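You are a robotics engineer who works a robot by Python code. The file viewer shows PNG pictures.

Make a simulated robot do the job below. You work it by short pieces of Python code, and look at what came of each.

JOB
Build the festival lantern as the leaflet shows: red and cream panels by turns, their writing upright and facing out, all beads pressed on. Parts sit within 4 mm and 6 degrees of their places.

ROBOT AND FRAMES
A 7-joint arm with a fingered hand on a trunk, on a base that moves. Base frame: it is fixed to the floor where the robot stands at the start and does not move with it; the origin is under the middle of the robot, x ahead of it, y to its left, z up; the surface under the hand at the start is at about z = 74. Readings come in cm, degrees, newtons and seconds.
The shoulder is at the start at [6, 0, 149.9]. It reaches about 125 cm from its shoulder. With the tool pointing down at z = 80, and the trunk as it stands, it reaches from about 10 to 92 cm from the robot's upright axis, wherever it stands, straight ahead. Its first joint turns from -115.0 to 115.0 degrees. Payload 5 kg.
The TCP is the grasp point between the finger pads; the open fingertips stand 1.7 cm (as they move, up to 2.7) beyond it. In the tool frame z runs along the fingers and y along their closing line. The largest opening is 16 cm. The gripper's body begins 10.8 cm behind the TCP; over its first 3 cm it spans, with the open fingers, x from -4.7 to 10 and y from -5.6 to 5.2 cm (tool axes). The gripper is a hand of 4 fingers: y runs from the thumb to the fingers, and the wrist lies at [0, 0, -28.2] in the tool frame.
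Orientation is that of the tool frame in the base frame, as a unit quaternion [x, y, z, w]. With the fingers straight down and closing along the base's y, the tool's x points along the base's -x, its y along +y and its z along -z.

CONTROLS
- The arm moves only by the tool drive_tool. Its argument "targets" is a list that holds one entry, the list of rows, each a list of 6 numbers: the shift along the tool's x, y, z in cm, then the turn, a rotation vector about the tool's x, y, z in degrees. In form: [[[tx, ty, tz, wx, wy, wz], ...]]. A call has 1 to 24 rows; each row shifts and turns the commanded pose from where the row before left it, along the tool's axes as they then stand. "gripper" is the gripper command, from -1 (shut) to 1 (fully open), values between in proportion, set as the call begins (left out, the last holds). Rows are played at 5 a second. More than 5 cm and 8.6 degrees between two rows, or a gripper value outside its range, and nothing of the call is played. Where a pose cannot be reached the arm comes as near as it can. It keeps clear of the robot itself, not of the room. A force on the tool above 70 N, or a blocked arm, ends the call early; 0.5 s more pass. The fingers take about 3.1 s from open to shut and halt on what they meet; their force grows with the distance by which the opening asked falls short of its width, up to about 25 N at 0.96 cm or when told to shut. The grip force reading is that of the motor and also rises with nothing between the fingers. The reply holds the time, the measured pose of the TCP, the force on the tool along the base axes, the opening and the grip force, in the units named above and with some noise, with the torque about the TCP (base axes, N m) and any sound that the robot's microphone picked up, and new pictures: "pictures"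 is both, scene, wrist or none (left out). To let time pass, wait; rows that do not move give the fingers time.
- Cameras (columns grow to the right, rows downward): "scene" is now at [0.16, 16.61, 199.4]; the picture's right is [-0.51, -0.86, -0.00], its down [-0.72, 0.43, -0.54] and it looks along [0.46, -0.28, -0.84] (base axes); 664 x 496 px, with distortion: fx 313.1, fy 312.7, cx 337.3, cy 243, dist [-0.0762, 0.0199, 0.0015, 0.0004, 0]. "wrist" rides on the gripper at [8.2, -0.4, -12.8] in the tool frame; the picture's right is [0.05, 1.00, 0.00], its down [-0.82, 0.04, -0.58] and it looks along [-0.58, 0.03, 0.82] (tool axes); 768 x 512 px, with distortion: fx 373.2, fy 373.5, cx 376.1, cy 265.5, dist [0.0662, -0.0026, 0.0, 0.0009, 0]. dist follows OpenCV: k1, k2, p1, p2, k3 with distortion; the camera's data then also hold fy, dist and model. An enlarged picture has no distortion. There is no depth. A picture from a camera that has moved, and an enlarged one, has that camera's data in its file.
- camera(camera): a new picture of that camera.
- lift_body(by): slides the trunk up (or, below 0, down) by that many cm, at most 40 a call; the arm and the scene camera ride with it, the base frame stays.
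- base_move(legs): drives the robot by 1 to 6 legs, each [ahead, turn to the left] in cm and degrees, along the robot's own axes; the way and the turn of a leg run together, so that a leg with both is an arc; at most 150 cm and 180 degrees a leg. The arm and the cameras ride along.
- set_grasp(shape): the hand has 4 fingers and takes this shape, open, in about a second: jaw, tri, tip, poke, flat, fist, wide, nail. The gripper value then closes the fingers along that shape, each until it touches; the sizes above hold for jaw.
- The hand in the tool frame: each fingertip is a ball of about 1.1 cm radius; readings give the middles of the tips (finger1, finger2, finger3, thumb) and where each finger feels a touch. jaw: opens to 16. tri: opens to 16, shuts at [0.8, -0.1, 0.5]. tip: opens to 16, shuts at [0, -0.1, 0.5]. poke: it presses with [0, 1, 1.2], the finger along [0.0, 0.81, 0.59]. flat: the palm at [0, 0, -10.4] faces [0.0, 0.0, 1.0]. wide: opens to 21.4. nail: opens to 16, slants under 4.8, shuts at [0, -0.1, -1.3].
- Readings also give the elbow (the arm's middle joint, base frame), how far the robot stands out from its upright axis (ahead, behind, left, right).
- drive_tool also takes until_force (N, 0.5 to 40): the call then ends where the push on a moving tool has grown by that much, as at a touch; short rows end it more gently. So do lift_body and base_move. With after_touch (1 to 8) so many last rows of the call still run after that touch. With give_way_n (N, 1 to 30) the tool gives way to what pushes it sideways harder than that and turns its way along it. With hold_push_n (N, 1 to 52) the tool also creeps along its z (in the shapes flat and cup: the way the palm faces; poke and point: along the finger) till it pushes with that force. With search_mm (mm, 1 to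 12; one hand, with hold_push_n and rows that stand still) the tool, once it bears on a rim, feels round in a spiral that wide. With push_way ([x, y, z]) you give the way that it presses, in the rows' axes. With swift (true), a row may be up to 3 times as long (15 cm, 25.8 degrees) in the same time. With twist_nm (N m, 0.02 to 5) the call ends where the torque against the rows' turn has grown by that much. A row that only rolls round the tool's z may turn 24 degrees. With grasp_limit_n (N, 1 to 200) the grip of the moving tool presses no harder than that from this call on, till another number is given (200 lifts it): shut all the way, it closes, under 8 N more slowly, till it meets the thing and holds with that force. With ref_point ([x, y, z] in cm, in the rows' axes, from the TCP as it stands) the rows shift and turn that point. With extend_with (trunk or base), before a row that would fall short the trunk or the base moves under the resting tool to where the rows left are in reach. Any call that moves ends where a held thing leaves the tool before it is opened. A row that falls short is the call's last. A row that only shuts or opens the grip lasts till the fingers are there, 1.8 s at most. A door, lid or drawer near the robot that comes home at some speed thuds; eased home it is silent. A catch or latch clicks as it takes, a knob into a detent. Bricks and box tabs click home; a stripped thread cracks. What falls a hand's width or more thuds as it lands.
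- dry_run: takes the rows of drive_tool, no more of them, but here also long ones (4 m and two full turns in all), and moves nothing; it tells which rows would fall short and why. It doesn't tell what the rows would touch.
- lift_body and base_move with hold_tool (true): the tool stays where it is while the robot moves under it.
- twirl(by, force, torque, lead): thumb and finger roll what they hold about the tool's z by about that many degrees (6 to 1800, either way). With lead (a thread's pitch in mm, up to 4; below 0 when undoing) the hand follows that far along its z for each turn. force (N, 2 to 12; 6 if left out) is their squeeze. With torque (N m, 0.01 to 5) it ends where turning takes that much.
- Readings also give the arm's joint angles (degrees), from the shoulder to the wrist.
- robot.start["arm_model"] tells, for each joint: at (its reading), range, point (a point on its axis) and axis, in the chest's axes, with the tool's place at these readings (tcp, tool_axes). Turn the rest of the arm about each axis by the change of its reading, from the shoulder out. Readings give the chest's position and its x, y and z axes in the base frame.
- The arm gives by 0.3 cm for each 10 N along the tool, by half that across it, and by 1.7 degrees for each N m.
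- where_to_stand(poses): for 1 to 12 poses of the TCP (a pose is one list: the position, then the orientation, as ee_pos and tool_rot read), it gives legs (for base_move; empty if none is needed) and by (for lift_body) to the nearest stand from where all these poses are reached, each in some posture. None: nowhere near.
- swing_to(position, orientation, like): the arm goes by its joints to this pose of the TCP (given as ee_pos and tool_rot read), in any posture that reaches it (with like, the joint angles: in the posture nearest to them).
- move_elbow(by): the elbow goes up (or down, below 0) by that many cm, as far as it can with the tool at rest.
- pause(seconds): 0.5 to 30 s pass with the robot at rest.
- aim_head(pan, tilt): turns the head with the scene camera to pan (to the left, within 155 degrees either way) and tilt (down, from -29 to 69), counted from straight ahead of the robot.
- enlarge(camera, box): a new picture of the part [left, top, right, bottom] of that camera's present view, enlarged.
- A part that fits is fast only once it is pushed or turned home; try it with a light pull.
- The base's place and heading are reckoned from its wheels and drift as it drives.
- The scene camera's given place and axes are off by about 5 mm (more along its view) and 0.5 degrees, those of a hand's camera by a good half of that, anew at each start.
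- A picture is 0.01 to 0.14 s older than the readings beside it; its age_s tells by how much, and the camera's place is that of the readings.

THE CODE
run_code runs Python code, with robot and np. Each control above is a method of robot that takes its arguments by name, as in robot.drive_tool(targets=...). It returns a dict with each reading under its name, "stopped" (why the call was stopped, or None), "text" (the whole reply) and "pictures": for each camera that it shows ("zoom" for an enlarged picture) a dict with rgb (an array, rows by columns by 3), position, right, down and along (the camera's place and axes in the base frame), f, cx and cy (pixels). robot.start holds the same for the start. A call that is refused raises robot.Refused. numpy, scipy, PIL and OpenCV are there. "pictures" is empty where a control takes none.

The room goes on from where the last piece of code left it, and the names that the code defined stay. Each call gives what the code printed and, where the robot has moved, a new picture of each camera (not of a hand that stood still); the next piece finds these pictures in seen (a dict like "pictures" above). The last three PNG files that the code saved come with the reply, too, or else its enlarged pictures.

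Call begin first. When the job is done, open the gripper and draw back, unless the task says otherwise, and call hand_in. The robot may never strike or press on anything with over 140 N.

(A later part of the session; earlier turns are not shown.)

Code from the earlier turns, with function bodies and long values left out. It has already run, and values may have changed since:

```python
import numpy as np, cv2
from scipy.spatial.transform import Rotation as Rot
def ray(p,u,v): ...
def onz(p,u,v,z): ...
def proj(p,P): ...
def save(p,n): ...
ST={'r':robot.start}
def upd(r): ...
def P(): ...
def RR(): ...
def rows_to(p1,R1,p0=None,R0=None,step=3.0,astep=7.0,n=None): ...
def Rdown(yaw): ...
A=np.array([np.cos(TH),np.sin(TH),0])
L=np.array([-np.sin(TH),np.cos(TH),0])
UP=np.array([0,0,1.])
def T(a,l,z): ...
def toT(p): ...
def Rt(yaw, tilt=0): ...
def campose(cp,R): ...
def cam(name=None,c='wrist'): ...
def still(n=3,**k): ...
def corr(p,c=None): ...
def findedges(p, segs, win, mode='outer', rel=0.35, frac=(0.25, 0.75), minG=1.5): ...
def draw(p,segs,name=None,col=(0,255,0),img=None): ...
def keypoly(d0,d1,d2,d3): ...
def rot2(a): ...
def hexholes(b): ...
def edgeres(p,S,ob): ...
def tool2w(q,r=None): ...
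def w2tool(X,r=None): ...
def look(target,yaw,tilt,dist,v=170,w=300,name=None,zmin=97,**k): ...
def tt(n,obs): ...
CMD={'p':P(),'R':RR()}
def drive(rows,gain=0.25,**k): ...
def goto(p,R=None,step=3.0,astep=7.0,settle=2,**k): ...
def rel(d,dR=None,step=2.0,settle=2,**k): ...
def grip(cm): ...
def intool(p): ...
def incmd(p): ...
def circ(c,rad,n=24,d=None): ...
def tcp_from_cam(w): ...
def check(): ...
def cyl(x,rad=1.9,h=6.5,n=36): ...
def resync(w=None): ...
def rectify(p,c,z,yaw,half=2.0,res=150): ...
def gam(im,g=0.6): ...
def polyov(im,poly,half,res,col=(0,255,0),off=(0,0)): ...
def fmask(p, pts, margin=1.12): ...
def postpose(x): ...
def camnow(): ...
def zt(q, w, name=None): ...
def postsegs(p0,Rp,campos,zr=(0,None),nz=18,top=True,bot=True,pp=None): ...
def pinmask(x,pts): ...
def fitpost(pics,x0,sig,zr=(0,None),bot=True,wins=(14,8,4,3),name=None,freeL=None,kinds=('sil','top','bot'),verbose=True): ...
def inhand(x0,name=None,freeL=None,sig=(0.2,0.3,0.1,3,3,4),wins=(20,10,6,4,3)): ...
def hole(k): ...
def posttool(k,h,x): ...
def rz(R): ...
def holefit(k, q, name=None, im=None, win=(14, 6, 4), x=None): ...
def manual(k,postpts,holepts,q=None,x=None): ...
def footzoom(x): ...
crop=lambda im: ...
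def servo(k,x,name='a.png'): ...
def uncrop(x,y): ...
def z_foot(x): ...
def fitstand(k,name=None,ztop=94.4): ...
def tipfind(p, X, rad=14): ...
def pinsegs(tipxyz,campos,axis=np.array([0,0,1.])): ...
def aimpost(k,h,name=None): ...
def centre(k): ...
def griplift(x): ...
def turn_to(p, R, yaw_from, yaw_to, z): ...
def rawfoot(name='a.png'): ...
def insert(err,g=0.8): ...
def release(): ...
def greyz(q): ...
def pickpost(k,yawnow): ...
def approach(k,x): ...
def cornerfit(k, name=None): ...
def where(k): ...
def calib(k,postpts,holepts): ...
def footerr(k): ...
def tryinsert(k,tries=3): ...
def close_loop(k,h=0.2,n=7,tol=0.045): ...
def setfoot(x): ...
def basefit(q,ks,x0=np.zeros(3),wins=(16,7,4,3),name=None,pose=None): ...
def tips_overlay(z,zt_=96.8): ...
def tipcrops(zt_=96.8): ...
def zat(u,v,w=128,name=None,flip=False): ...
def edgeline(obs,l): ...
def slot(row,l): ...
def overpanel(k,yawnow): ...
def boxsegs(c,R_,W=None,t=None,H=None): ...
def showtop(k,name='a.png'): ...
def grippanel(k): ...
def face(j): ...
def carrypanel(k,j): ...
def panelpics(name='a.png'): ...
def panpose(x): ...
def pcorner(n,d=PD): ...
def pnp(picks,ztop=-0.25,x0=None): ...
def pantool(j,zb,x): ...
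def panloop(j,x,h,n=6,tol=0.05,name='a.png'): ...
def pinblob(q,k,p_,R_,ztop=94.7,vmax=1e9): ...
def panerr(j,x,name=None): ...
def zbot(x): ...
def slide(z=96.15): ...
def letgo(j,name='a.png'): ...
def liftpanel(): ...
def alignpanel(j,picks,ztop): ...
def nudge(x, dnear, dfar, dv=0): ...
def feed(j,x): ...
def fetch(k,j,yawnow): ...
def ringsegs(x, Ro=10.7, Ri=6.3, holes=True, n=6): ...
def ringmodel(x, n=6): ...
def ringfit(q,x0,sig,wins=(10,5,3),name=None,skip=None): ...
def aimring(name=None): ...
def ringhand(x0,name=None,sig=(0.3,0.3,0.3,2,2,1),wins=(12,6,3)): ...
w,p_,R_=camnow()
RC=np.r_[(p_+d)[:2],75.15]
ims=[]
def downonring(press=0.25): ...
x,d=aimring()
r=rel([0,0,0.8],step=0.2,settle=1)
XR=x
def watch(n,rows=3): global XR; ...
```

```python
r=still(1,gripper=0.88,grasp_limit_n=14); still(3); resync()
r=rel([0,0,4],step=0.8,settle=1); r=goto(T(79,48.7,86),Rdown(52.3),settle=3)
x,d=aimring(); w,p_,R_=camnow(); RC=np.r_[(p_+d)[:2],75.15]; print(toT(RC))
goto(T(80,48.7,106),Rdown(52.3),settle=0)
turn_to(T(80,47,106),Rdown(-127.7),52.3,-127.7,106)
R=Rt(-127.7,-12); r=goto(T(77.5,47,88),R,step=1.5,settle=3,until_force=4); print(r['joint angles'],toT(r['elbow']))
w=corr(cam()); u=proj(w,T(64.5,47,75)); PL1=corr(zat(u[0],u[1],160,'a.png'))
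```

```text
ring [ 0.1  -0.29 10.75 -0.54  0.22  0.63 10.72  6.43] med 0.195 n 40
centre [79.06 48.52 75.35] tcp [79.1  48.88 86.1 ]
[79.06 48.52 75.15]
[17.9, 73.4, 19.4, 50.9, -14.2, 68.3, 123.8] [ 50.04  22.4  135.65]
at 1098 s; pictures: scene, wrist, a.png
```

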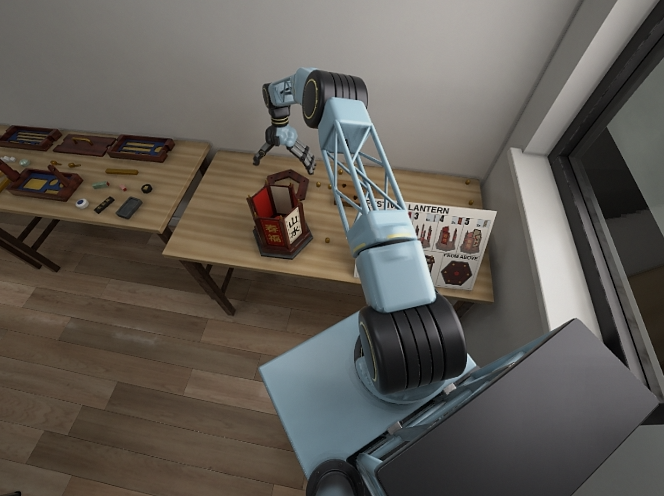

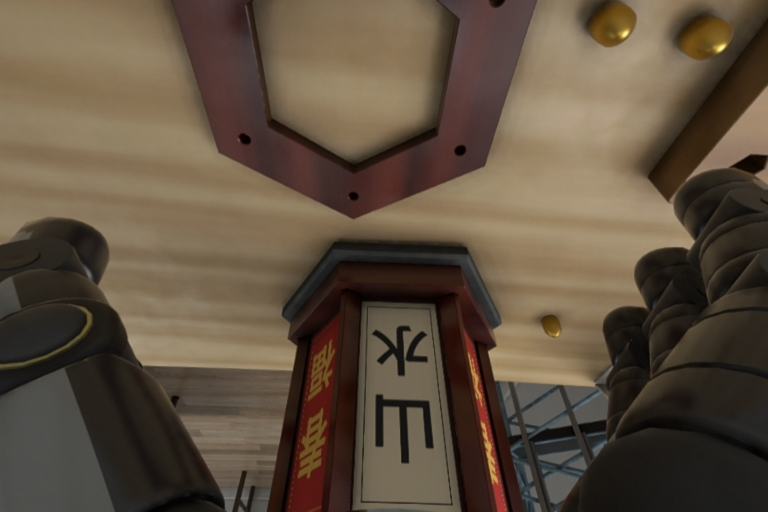

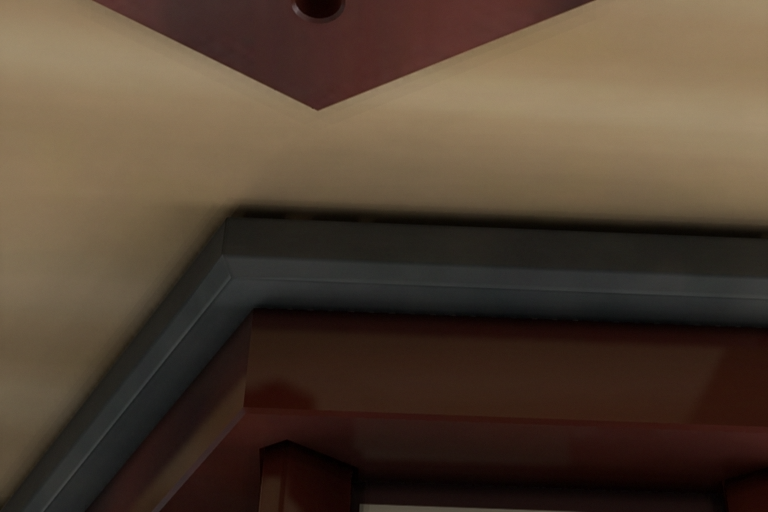

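```python
def ona(p,u,v,a):
    o,d=ray(p,u,v); return o+d*(a-o@A)/(d@A)
e1=toT(onz(PL1,400,413,78.1)); print('wood top edge',e1)
e2=toT(ona(PL1,400,314,e1[0])); print('wood bottom',e2)
print('plinth top outer',toT(onz(PL1,400,283,e2[2])))
for dz in [0.2,0.3]:
    e3=toT(onz(PL1,400,262,e2[2]-dz)); print('bevel low',e3,'bottom',toT(ona(PL1,400,223,e3[0])))
print('corner',toT(onz(PL1,232,276,e2[2])),'ring vertex',toT(onz(PL1,318,109,75.2)))
```

```text
wood top edge [63.71 46.65 78.1 ]
wood bottom [63.71 46.69 75.67]
plinth top outer [64.55 46.73 75.67]
bevel low [64.9  46.75 75.47] bottom [64.9  46.77 74.44]
bevel low [64.8  46.75 75.37] bottom [64.8  46.77 74.34]
corner [64.52 49.83 75.67] ring vertex [68.23 48.33 75.2 ]
at 1098 s; pictures: none, as the robot has not moved
```

```python
print('beads',toT(onz(corr(seen['wrist']),611,24,75)),toT(onz(corr(seen['wrist']),706,37,75)))
RYAW=-127.9
def aimring(name=None,R0=None,c0=None,sig=(0.4,0.4,0.1,0.1,0.1,1)):
    w,p_,R_=camnow(); x0=np.r_[R_.inv().apply((RC if c0 is None else c0)-p_),np.degrees((R_.inv()*(R0 or Rdown(RYAW))).as_rotvec())]
    x=ringfit(intool(w),x0,list(sig)+[0.003,0.003],name=name); c=p_+R_.apply(x[:3]); print('centre',toT(c),'tcp',toT(p_)); return x,c-p_
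still(1,gripper=0.83); still(2)
r=goto(RC+[0,0,7],Rdown(RYAW),step=1.2,astep=3,settle=3,until_force=4); x,d=aimring()
r=rel([d[0],d[1],-4.3],step=0.8,settle=3,until_force=3); x,d=aimring('a.png'); print(toT(d),r['joint angles'],toT(r['elbow']))
```

```text
beads [82.35 34.75 75.  ] [81.87 29.46 75.  ]
ring [ 0.23 -0.1   6.85 -0.25  0.32  0.19 10.71  6.41] med 0.18 n 40
centre [79.19 48.57 75.37] tcp [78.98 48.44 82.21]
ring [ 0.   -0.1   2.56 -0.24  0.2   0.25 10.71  6.41] med 0.12 n 41
centre [79.11 48.56 75.2 ] tcp [79.12 48.45 77.76]
[-0.01  0.11 -2.56] [14.3, 76.9, 14.3, 55.1, -18.1, 49.8, 128.7] [ 49.36  25.11 132.61]
at 1106 s; pictures: scene, wrist, a.png
```

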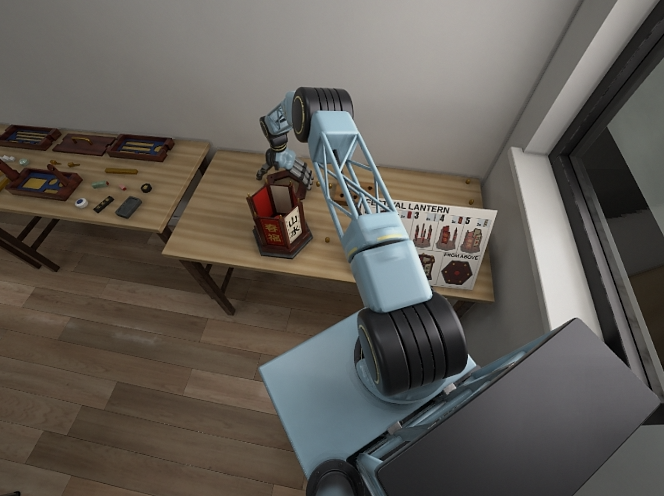

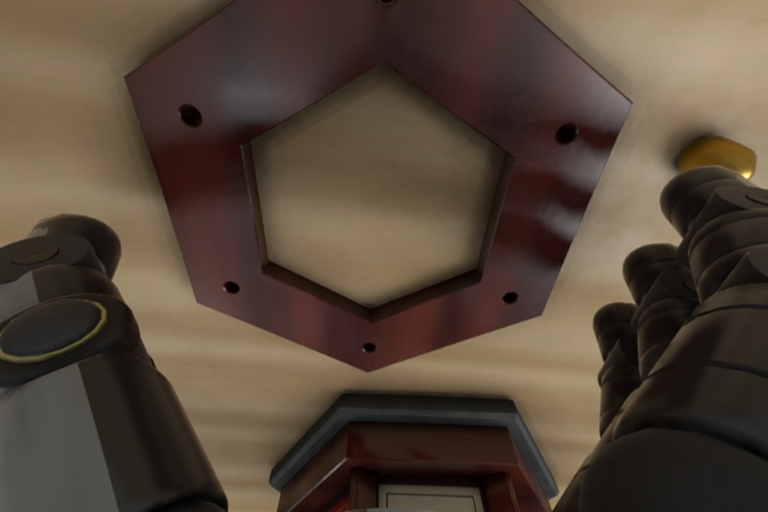

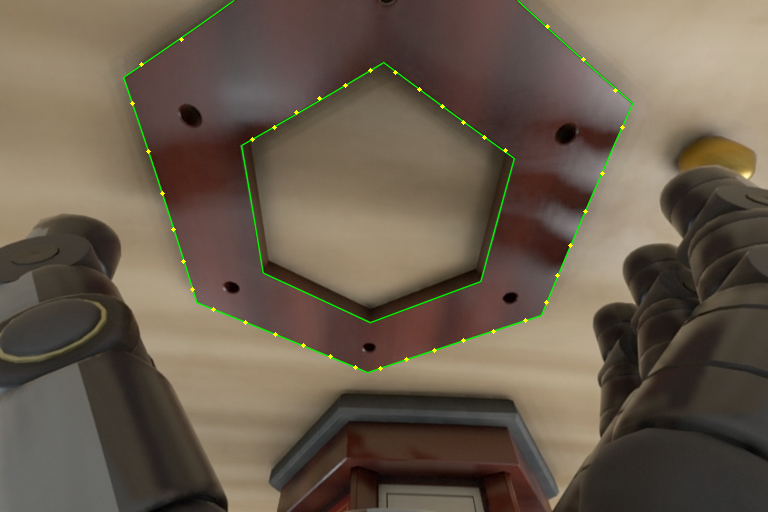

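```python
import inspect
s=robot.camera(camera='scene'); save(s['pictures']['scene']['rgb'],'scene.png')
x,d=aimring('ring.png'); print(toT(d)); print(ST['r']['text'])
```

```text
ring [ 0.   -0.1   2.56 -0.25  0.2   0.25 10.71  6.41] med 0.17 n 41
centre [79.11 48.56 75.2 ] tcp [79.12 48.45 77.76]
[-0.01  0.11 -2.56]
t: 1106.2
ee_pos: [92.17, -11.81, 77.77]
tool_rot: [0.946, -0.324, -0.001, -0.003]
wrist_force: [-0.1, 0.0, 0.8]
mean force: [-0.25, 0.08, 0.08]
wrist_torque: [-0.05, 0.01, 0.0]
finger_gap: 19.58
grip_force: 0.0
shape: wide
fingertips: [[2.95, 10.79, -0.55], [-0.02, 10.79, -0.65], [-3.0, 10.85, -0.48], [-0.03, -11.1, -0.74]]
joint angles: [14.3, 76.9, 14.3, 55.1, -18.1, 49.8, 128.7]
elbow: [54.22, -11.26, 132.61]
joints allow a turn about the tool's z of: [70.0, -320.0]
trunk travel left (down, up): [-61.3, 37.7]
robot x, y, heading: [-0.09, -0.08, 0.1]
stands out: [101.5, 31.0, 35.0, 35.0]
chest position: [-0.02, 0.05, 125.44]
chest axes: [[1.0, 0.0, -0.0002], [0.0, 1.0, 0.0], [0.0002, 0.0, 1.0]]
head pan, tilt: [-29.9, 57.1]
at 1106 s; pictures: scene.png, ring.png
```

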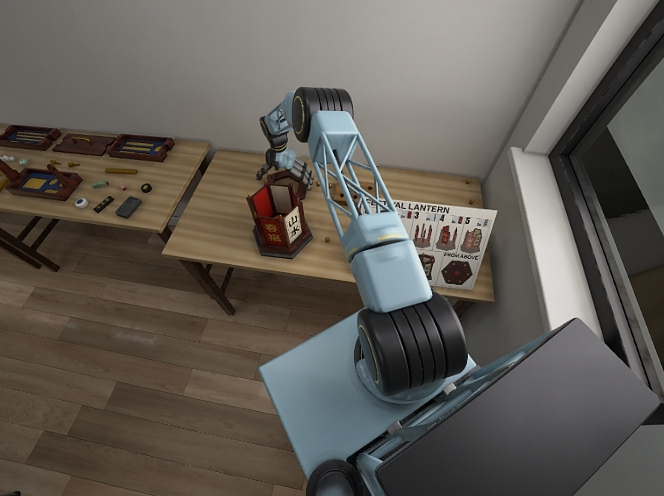

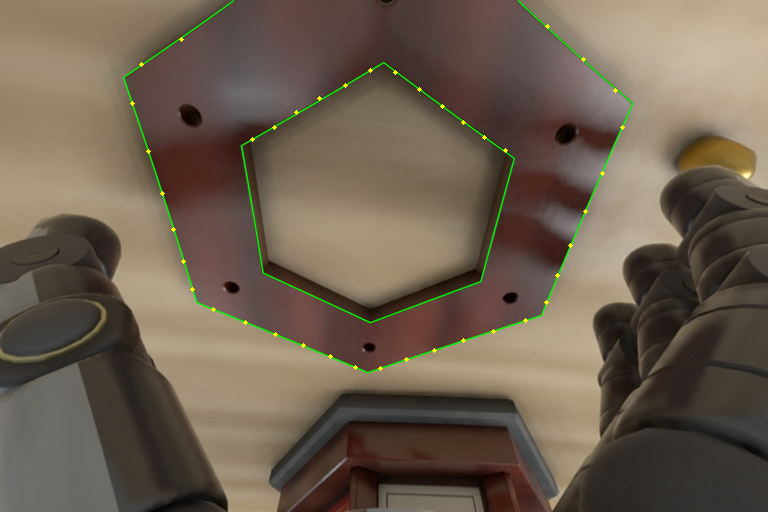

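```python
r=rel([d[0],d[1],-1.8],step=1.0,settle=2,until_force=4); print(r['stopped'],toT(P()))
r=rel([0,0,-2.2],step=0.15,settle=0,until_force=3); r=still(3); print(r.get('touch'),r['mean force'],toT(P()))
r=rel([0,0,0.33],settle=2); print(r['wrist_force'],toT(P()))
r=still(5,gripper=0.55,grasp_limit_n=14); print(r['finger_gap'],r['grip_force'],r['mean force'],r['fingertips'],r.get('touch'))
x,d=aimring('ring.png'); print(toT(d))
```

```text
None [79.31 48.64 75.96]
STOPPED/RESYNC: stopped in row 13: the force on the tool changed by as much as was asked; the commanded pose now lies on the row's line, as far along as the tool got [ 0.02 -0.11  0.54  0.16  0.03  0.07] []
[[3.03, 10.9, 0.6], None, None, [0.06, -11.09, 0.41]] [0.42, 0.1, 1.93] [79.32 48.61 74.43]
[0.5, -0.3, -0.5] [79.34 48.67 74.61]
18.42 13.9 [-0.24, -0.11, 2.5] [[2.94, 10.39, -0.21], [0.06, 10.36, -0.15], [-3.04, 10.34, -0.07], [0.05, -10.49, -0.32]] [[2.96, 9.52, -0.37], [0.02, 9.47, -0.31], [-2.99, 9.6, -0.27], [-0.02, -9.51, -0.28]]
ring [-0.03  0.04 -0.35 -0.23 -0.12  0.26 10.71  6.41] med 0.185 n 36
centre [79.16 48.7  75.19] tcp [79.19 48.73 74.84]
[-0.03 -0.04  0.35]
at 1114 s; pictures: scene, wrist, ring.png
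```

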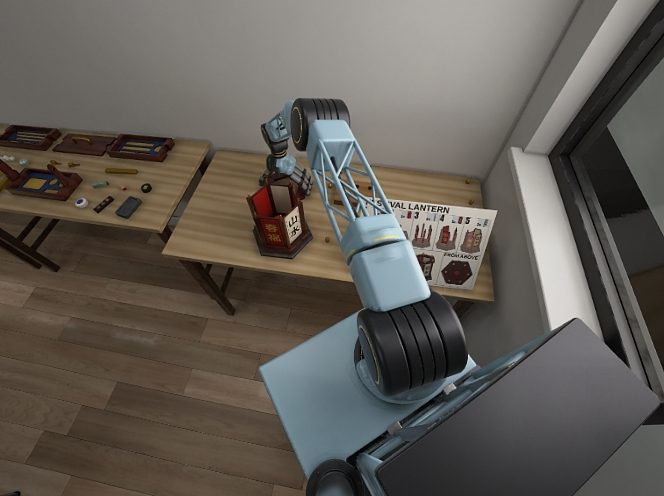

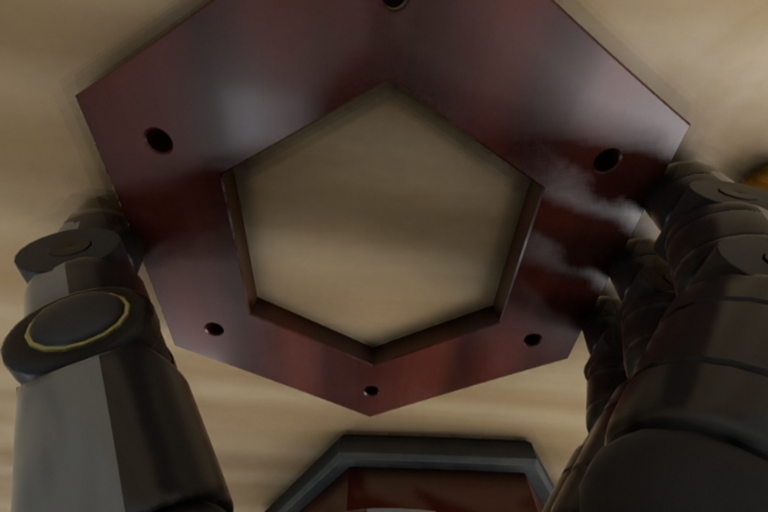

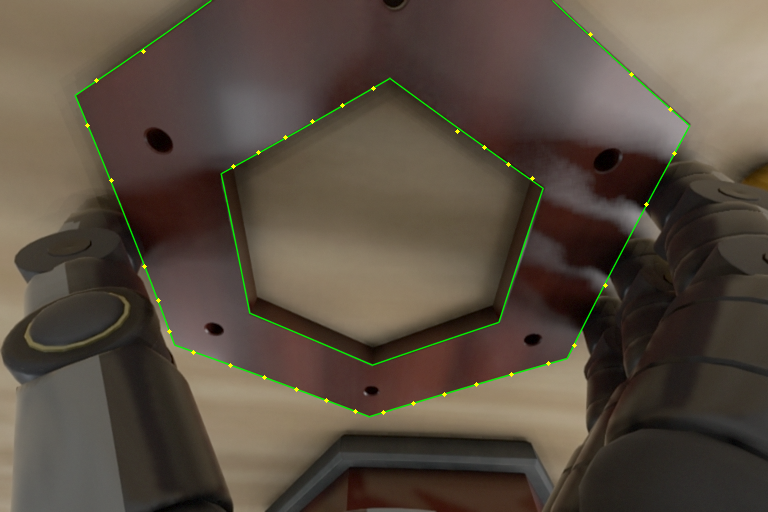

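```python
r=rel(-2.8*A-1.3*L+0.1*UP,step=0.35,settle=2,until_force=6); print(r['stopped'],r['wrist_force'],r['finger_gap'],r['grip_force'],toT(P()))
w,p_,R_=camnow()
XR=ringfit(intool(w),x,[0.3,0.3,0.3,1,1,1,0.003,0.003],name='ring.png'); c=p_+R_.apply(XR[:3]); print(toT(c),toT(p_), r.get('touch'), r['fingertips'])
q=corr(w)
uv=proj(q,T(64.5,47,75.65)); z=corr(zat(uv[0],uv[1],256))
S=[[T(a_,38,75.65),T(a_,49.8,75.65)] for a_ in (63.75,64.55)]+[[T(64.85,38,75.35),T(64.85,49.8,75.35)],[T(64.85,38,74),T(64.85,49.8,74)]]
save(draw(z,np.array(S),img=gam(z['rgb'],0.6)),'pl.png')
```

```text
None [0.5, 0.5, 1.4] 18.6 14.4 [76.54 47.26 74.8 ]
ring [-0.01 -0.02 -0.33 -0.18 -0.13  0.24 10.71  6.41] med 0.275 n 40
[76.48 47.46 75.22] [76.49 47.44 74.9 ] [[3.02, 9.36, -0.37], [0.02, 9.43, -0.29], [-3.02, 9.44, -0.26], [-0.02, -9.44, -0.33]] [[3.01, 10.31, -0.19], [0.0, 10.25, -0.18], [-3.02, 10.29, -0.15], [0.05, -10.49, -0.32]]
at 1116 s; pictures: scene, wrist, ring.png, pl.png
```

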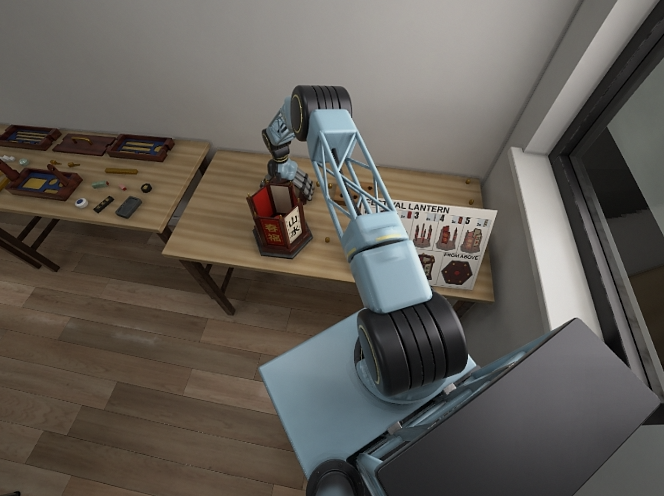

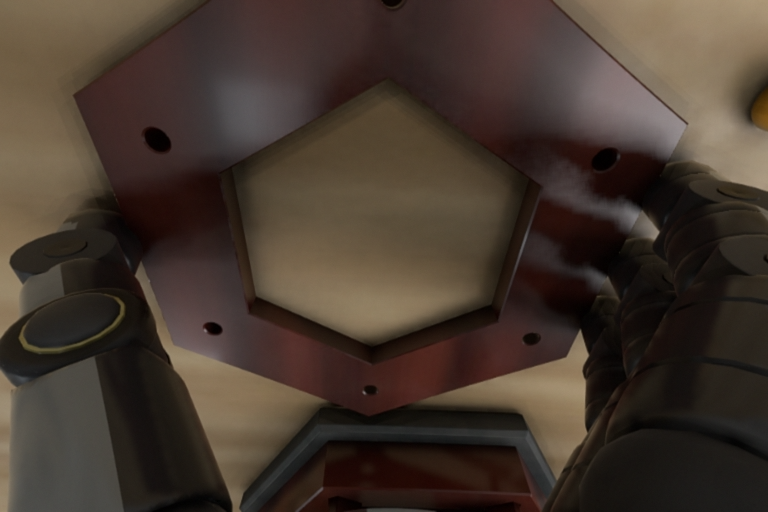

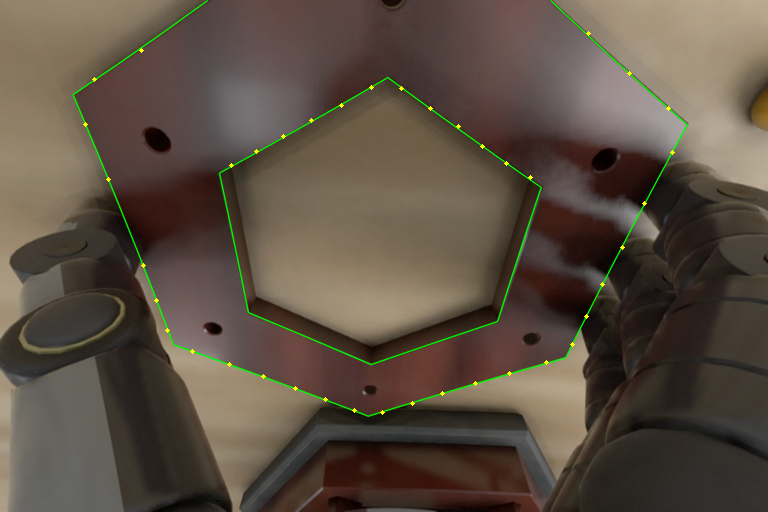

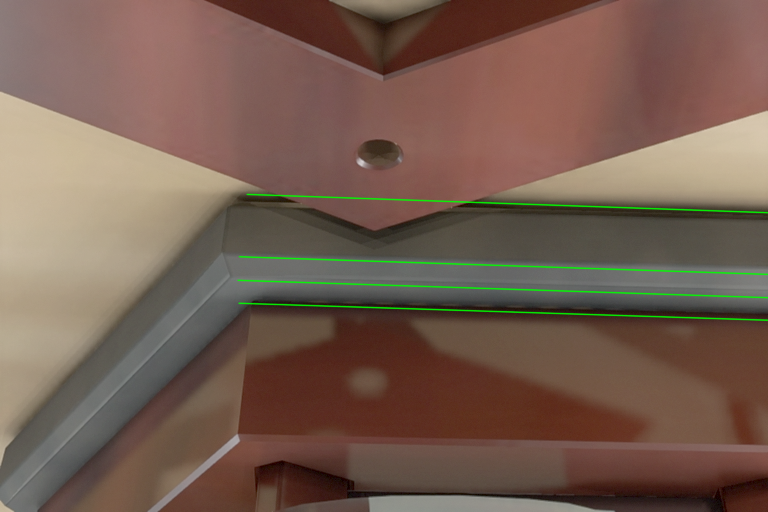

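```python
p0=CMD['p'].copy(); R0=CMD['R']
def pitch(a): return Rot.from_rotvec(np.radians(a)*L)
way=[(p0+1.35*UP,pitch(5.6)*R0,3),(p0+1.35*UP-1.62*A,pitch(5.6)*R0,3),(p0+0.72*UP-1.62*A,pitch(4.5)*R0,2)]
rows=[];pp,Rp=p0,R0
for p1,R1,n in way:
    rows+=rows_to(p1,R1,p0=pp,R0=Rp,n=n); pp,Rp=p1,R1
t0=ST['r']['t']
r=drive(rows+[[0]*6]*2,gain=0,until_force=6)
print(r['t']-t0,r['stopped'],r['wrist_force'],r['finger_gap'],r['grip_force'],toT(P()),r.get('touch'))
w,p_,R_=camnow()
XR=ringfit(intool(w),XR,[0.3,0.3,0.4,2,2,1,0.003,0.003],name='ring.png'); c=p_+R_.apply(XR[:3]); print(toT(c),toT(p_))
Rr=R_*Rot.from_rotvec(np.radians(XR[3:6])); print('normal',toT(-Rr.apply([0,0,1])),'near vertex top',toT(c+Rr.apply([-10.71,0,0])),'far',toT(c+Rr.apply([10.71,0,0])))
q=corr(w)
uv=proj(q,T(64.5,47,75.65)); z=corr(zat(uv[0],uv[1],256))
save(draw(z,np.array(S),img=gam(z['rgb'],0.6)),'pl.png')
```

```text
STOPPED/RESYNC: stopped in row 8: the force on the tool changed by as much as was asked; the commanded pose now lies on the row's line, as far along as the tool got [ 0.19 -0.    0.83  0.59  0.01 -0.19] []
2.2000000000000455 stopped in row 8: the force on the tool changed by as much as was asked; the commanded pose now lies on the row's line, as far along as the tool got [0.6, 0.2, 2.6] 17.71 5.7 [75.03 47.31 76.37] [[3.08, 9.37, 0.82], None, None, [0.11, -9.42, 1.28]]
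ring [-0.39 -0.02 -0.3  -2.11  0.91 -0.06 10.71  6.41] med 0.67 n 14
[74.49 47.37 76.68] [74.85 47.36 76.34]
normal [0.07 0.03 1.  ] near vertex top [63.81 47.23 77.45] far [85.17 47.51 75.9 ]
at 1119 s; pictures: scene, wrist, ring.png, pl.png
```

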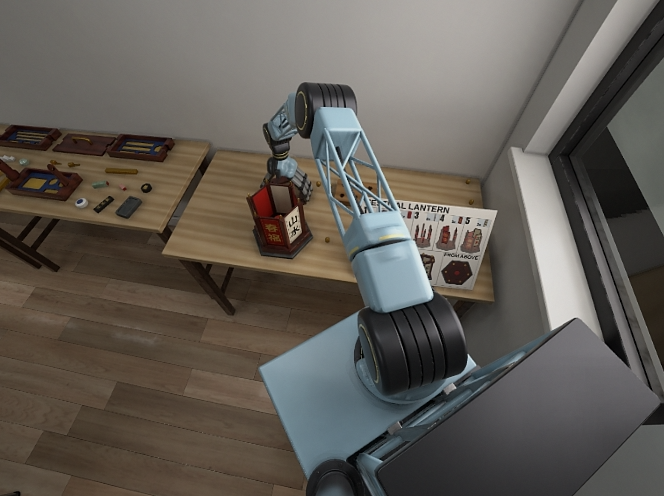

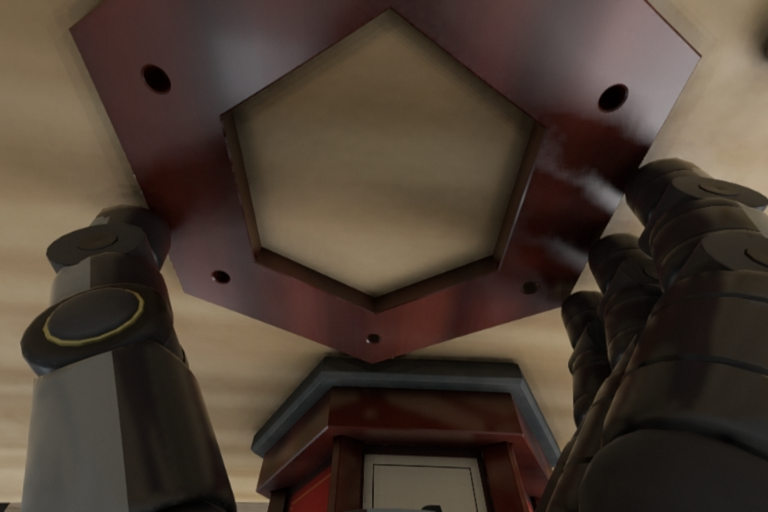

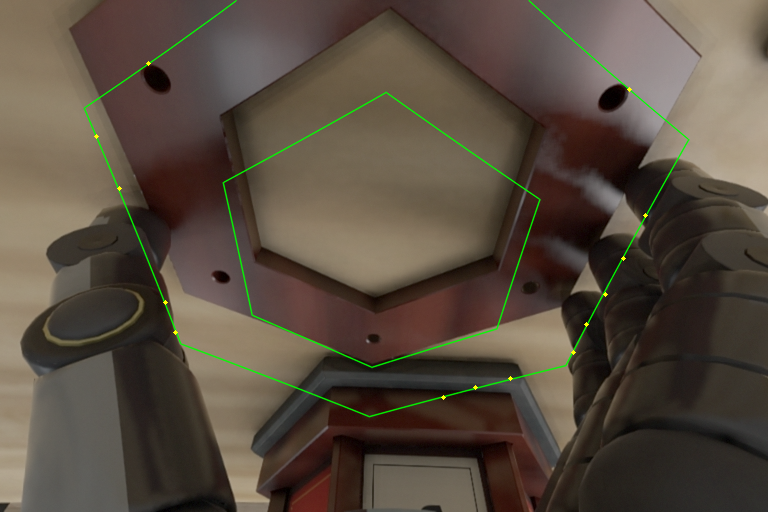

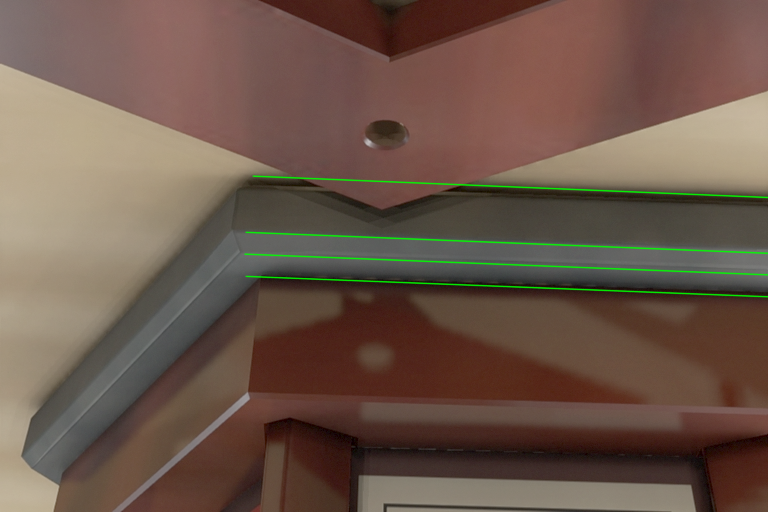

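```python
r=rel([0,0,0.6],settle=0)
r=still(3,gripper=0.83)
RC=T(76.48,47.46,75.2)
r=goto(RC+[0,0,2.6],Rdown(RYAW),step=0.8,astep=3,settle=3)
x,d=aimring('ring.png'); print(toT(d), r['fingertips'])
```

```text
STOPPED/RESYNC: stopped in row 1: the held thing left the tool; the commanded pose is now the measured one [-0.08 -0.12 -0.03 -0.08  0.2   0.09] []
ring [-0.07  0.16  2.56  0.07  0.07 -0.16 10.71  6.41] med 0.185 n 41
centre [76.29 47.38 75.21] tcp [76.36 47.54 77.78]
[-0.07 -0.16 -2.56] [[3.03, 10.82, -0.63], [0.03, 10.78, -0.5], [-3.02, 10.78, -0.53], [0.0, -10.99, -0.76]]
at 1122 s; pictures: scene, wrist, ring.png
```

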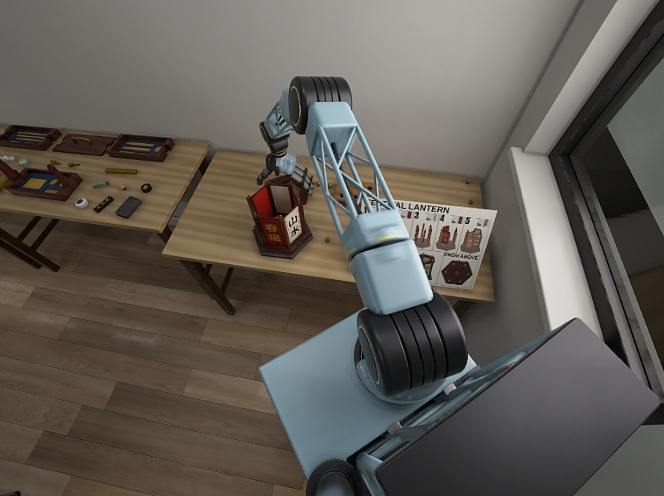

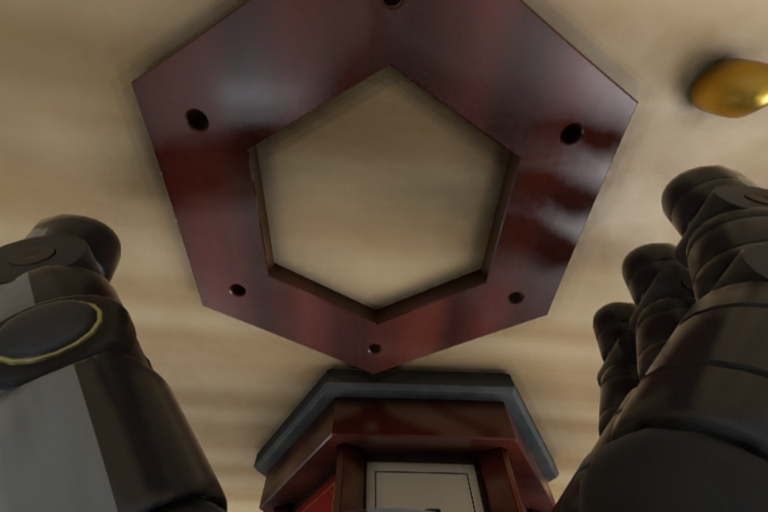

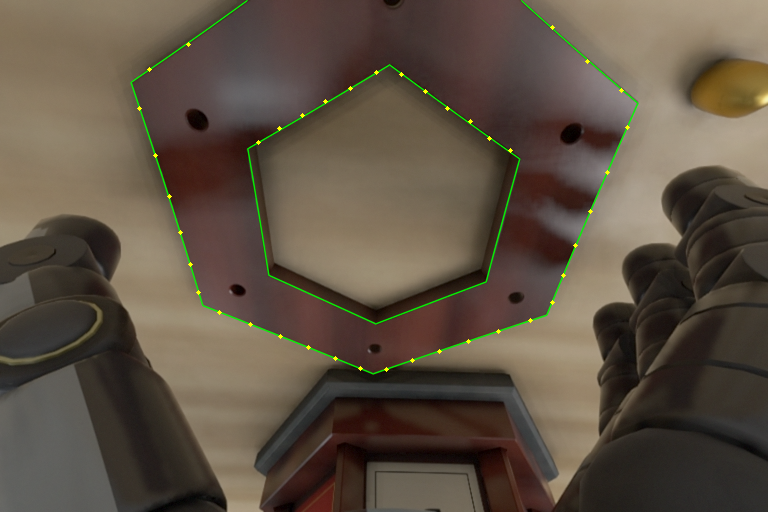

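```python
RC=T(76.33,47.38,75.2)
r=goto(RC+[0,0,6],Rdown(RYAW),step=1.5,settle=1)
r=upd(robot.set_grasp(shape='jaw'))
r=still(8,gripper=grip(5.8),grasp_limit_n=200); print(r['finger_gap'],r['fingertips'])
Ly=-Rdown(RYAW).apply([0,1,0])
r=goto(RC+Ly*7.2+[0,0,3.0],Rdown(RYAW),step=1.5,settle=3)
x,d=aimring('ring.png'); print(toT(d), r['fingertips'],r['finger_gap'])
```

```text
5.77 [[3.04, 3.89, 0.56], [0.01, 3.88, 0.67], [-3.03, 3.9, 0.64], [0.01, -4.2, 0.37]]
ring [ 0.19  7.1   2.93  0.19  0.09 -0.2  10.71  6.41] med 0.205 n 27
centre [76.32 47.45 75.25] tcp [76.05 54.56 78.16]
[ 0.27 -7.11 -2.91] [[3.04, 3.89, 0.56], [0.01, 3.88, 0.67], [-3.03, 3.9, 0.64], [0.01, -4.2, 0.37]] 5.77
at 1130 s; pictures: scene, wrist, ring.png
```

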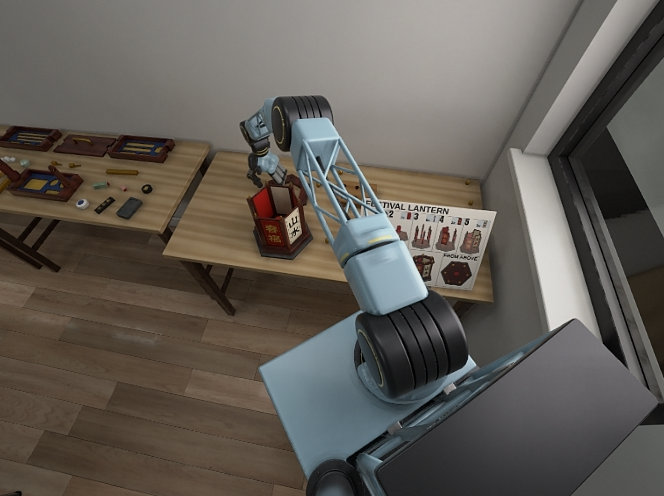

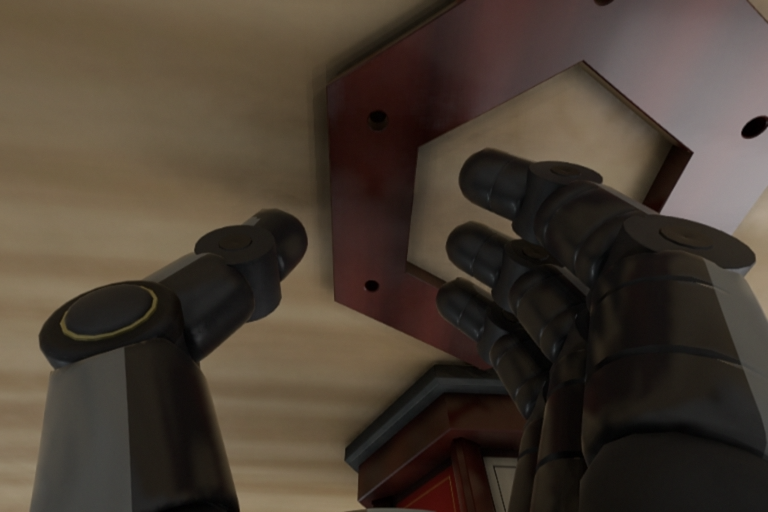

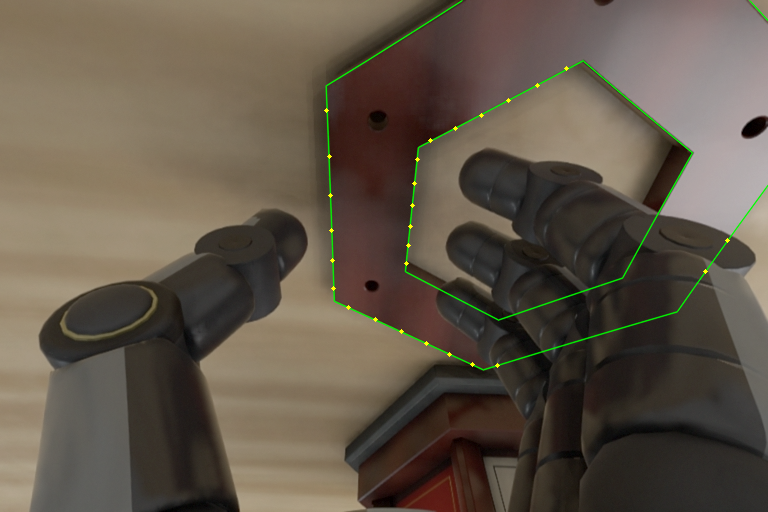

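```python
r=rel(0.22*A+0.1*L-1.4*UP,step=0.7,settle=2,until_force=3); print(r['stopped'],toT(P()))
r=rel([0,0,-1.6],step=0.15,settle=0,until_force=3); r=still(3); print(r.get('touch'),r['mean force'],toT(P()))
x,d=aimring(); 
r=still(8,gripper=-1,grasp_limit_n=200); print(r['finger_gap'],r['grip_force'],r['mean force'],r['fingertips'],r.get('touch'))
r=still(3); print(r['finger_gap'],r['grip_force'],r['mean force'],r['fingertips'],r.get('touch'))
x,d=aimring('ring.png'); print(toT(d))
```

```text
None [76.54 54.74 76.78]
STOPPED/RESYNC: stopped in row 9: the force on the tool changed by as much as was asked; the commanded pose now lies on the row's line, as far along as the tool got [ 0.04  0.12  0.76  0.05  0.07 -0.02] []
[None, [0.19, 3.85, 1.95], None, [0.24, -4.72, 1.79]] [-0.34, 0.2, 1.0] [76.5  54.78 75.97]
ring [-0.05  7.24  0.59  0.01  0.08 -0.32 10.71  6.41] med 0.27 n 26
centre [76.33 47.56 75.21] tcp [76.3  54.8  75.79]
3.62 24.6 [0.05, -0.17, 1.98] [[2.99, 3.55, 0.59], [-0.01, 2.49, 0.54], [-2.96, 2.47, 0.82], [0.07, -3.0, 0.4]] [[3.72, 3.08, 0.71], [-0.01, 1.74, 0.7], [-3.32, 1.9, 0.88], [0.0, -2.04, 0.67]]
3.58 17.5 [0.42, -0.51, 1.78] [[3.0, 3.36, 0.57], [-0.01, 2.49, 0.54], [-2.96, 2.47, 0.82], [0.07, -3.0, 0.4]] [[3.71, 3.06, 0.71], [-0.06, 1.74, 0.76], [-3.39, 1.87, 0.78], [-0.03, -2.15, 0.63]]
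ring [-0.2   7.17  0.64  0.08  0.04  0.86 10.71  6.41] med 0.19 n 20
centre [76.2  47.62 75.19] tcp [76.31 54.79 75.82]
[-0.11 -7.17 -0.63]
at 1137 s; pictures: scene, wrist, ring.png
```

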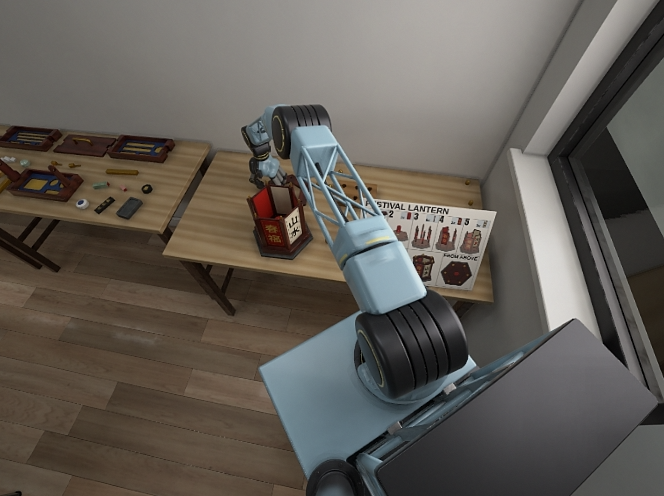

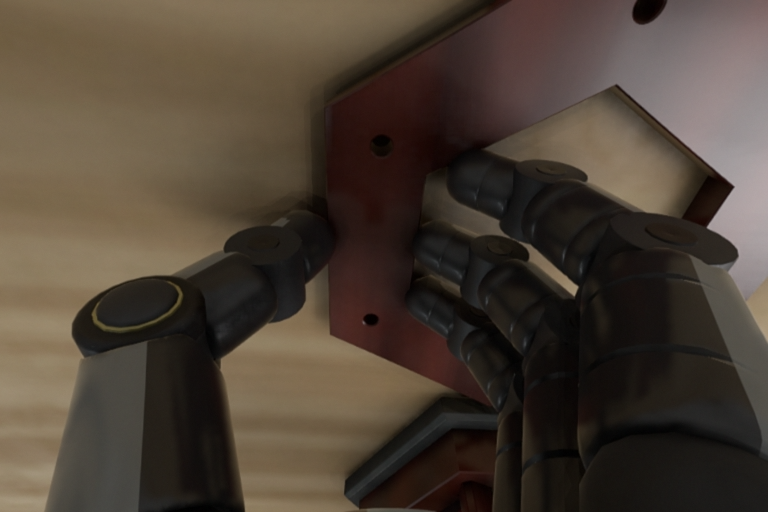

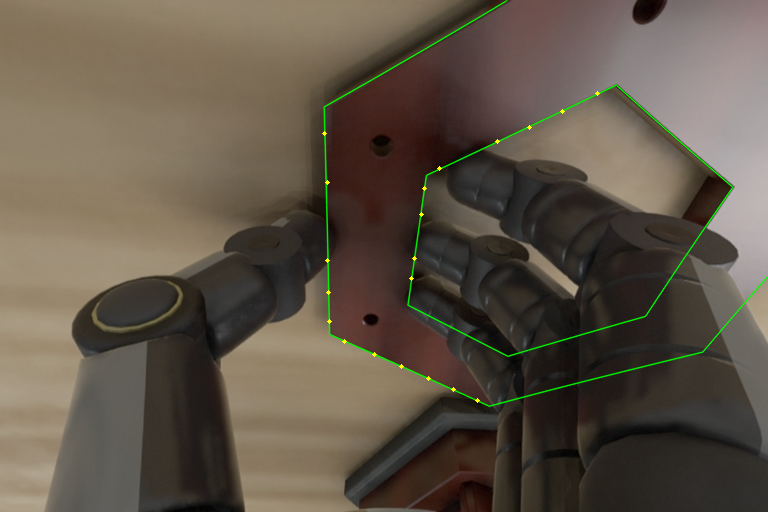

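```python
XR=x.copy()
r=rel([0,0,0.8],step=0.2,settle=2); print(r['stopped'],r['finger_gap'],r['grip_force'],r['wrist_force'],r['wrist_torque'],r['fingertips'],r.get('touch'))
XR=ringhand(XR,name='ring.png',sig=(0.3,0.3,0.6,4,3,1),wins=(16,8,3))
```

```text
None 2.66 21.0 [1.1, -0.2, 2.7] [0.02, 0.01, -0.01] [[2.98, 3.03, 0.6], [0.06, 1.85, 0.4], [-2.95, 1.9, 0.69], [-0.02, -2.13, 0.24]] [[3.62, 2.78, 1.78], [0.53, 1.53, 1.61], [-3.53, 1.61, 1.68], [-0.08, -2.28, 1.76]]
ring [-0.18  6.98  0.93 -3.82 -1.08  0.89 10.71  6.41] med 0.39 n 20
at 1139 s; pictures: scene, wrist, ring.png
```

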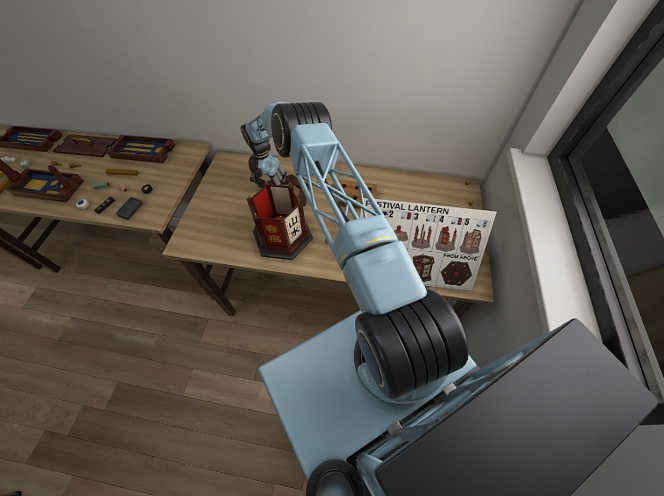

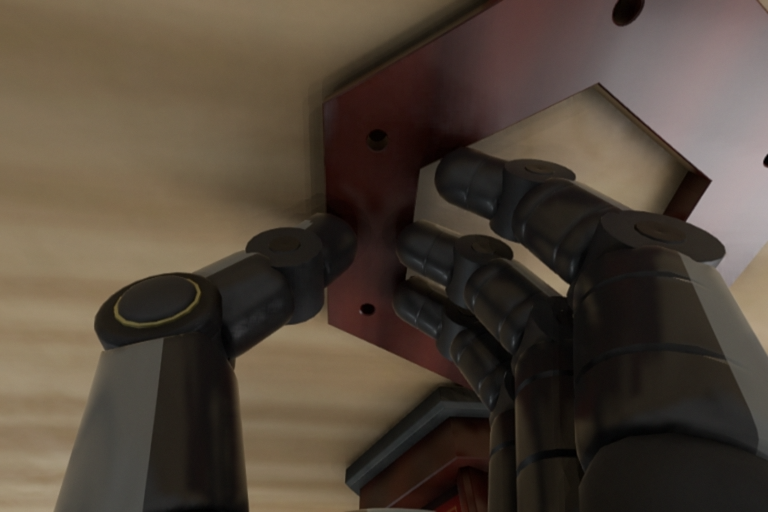

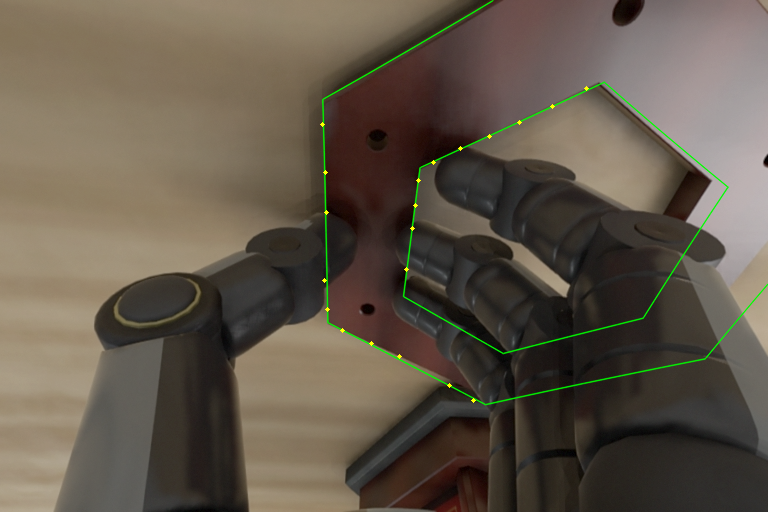

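```python
r=still(4,gripper=grip(5.8))
resync()
r=rel([0,0,5],step=1.5,settle=1)
r=upd(robot.set_grasp(shape='nail'))
r=still(10,gripper=grip(4.75),grasp_limit_n=200); print(r['finger_gap'],r['fingertips'])
RC=T(76.25,47.55,75.2)
Y=-67.9; Rb=Rdown(Y); out=Rb.apply([0,1,0])
r=goto(RC+out*7.42+[0,0,5],Rb,step=1.5,astep=6,settle=2)
r=goto(RC+out*7.42+[0,0,1.2],Rb,step=1.0,settle=3,until_force=4)
x,d=aimring('ring.png',R0=Rb,sig=(0.4,0.4,0.1,0.1,0.1,2)); print(toT(d), r['fingertips'],r['finger_gap'])
```

```text
4.84 [[2.98, 12.44, -1.39], [0.01, 3.39, -1.24], [-3.03, 12.09, -1.11], [-0.04, -3.75, -1.42]]
ring [ 0.23 -7.38  1.28  0.1  -0.25  1.49 10.71  6.41] med 0.47 n 26
centre [76.35 47.56 75.17] tcp [82.7  43.79 76.46]
[-6.35  3.77 -1.29] [[2.98, 12.44, -1.39], [0.01, 3.39, -1.24], [-3.04, 12.48, -1.48], [-0.04, -3.75, -1.42]] 4.84
at 1152 s; pictures: scene, wrist, ring.png
```

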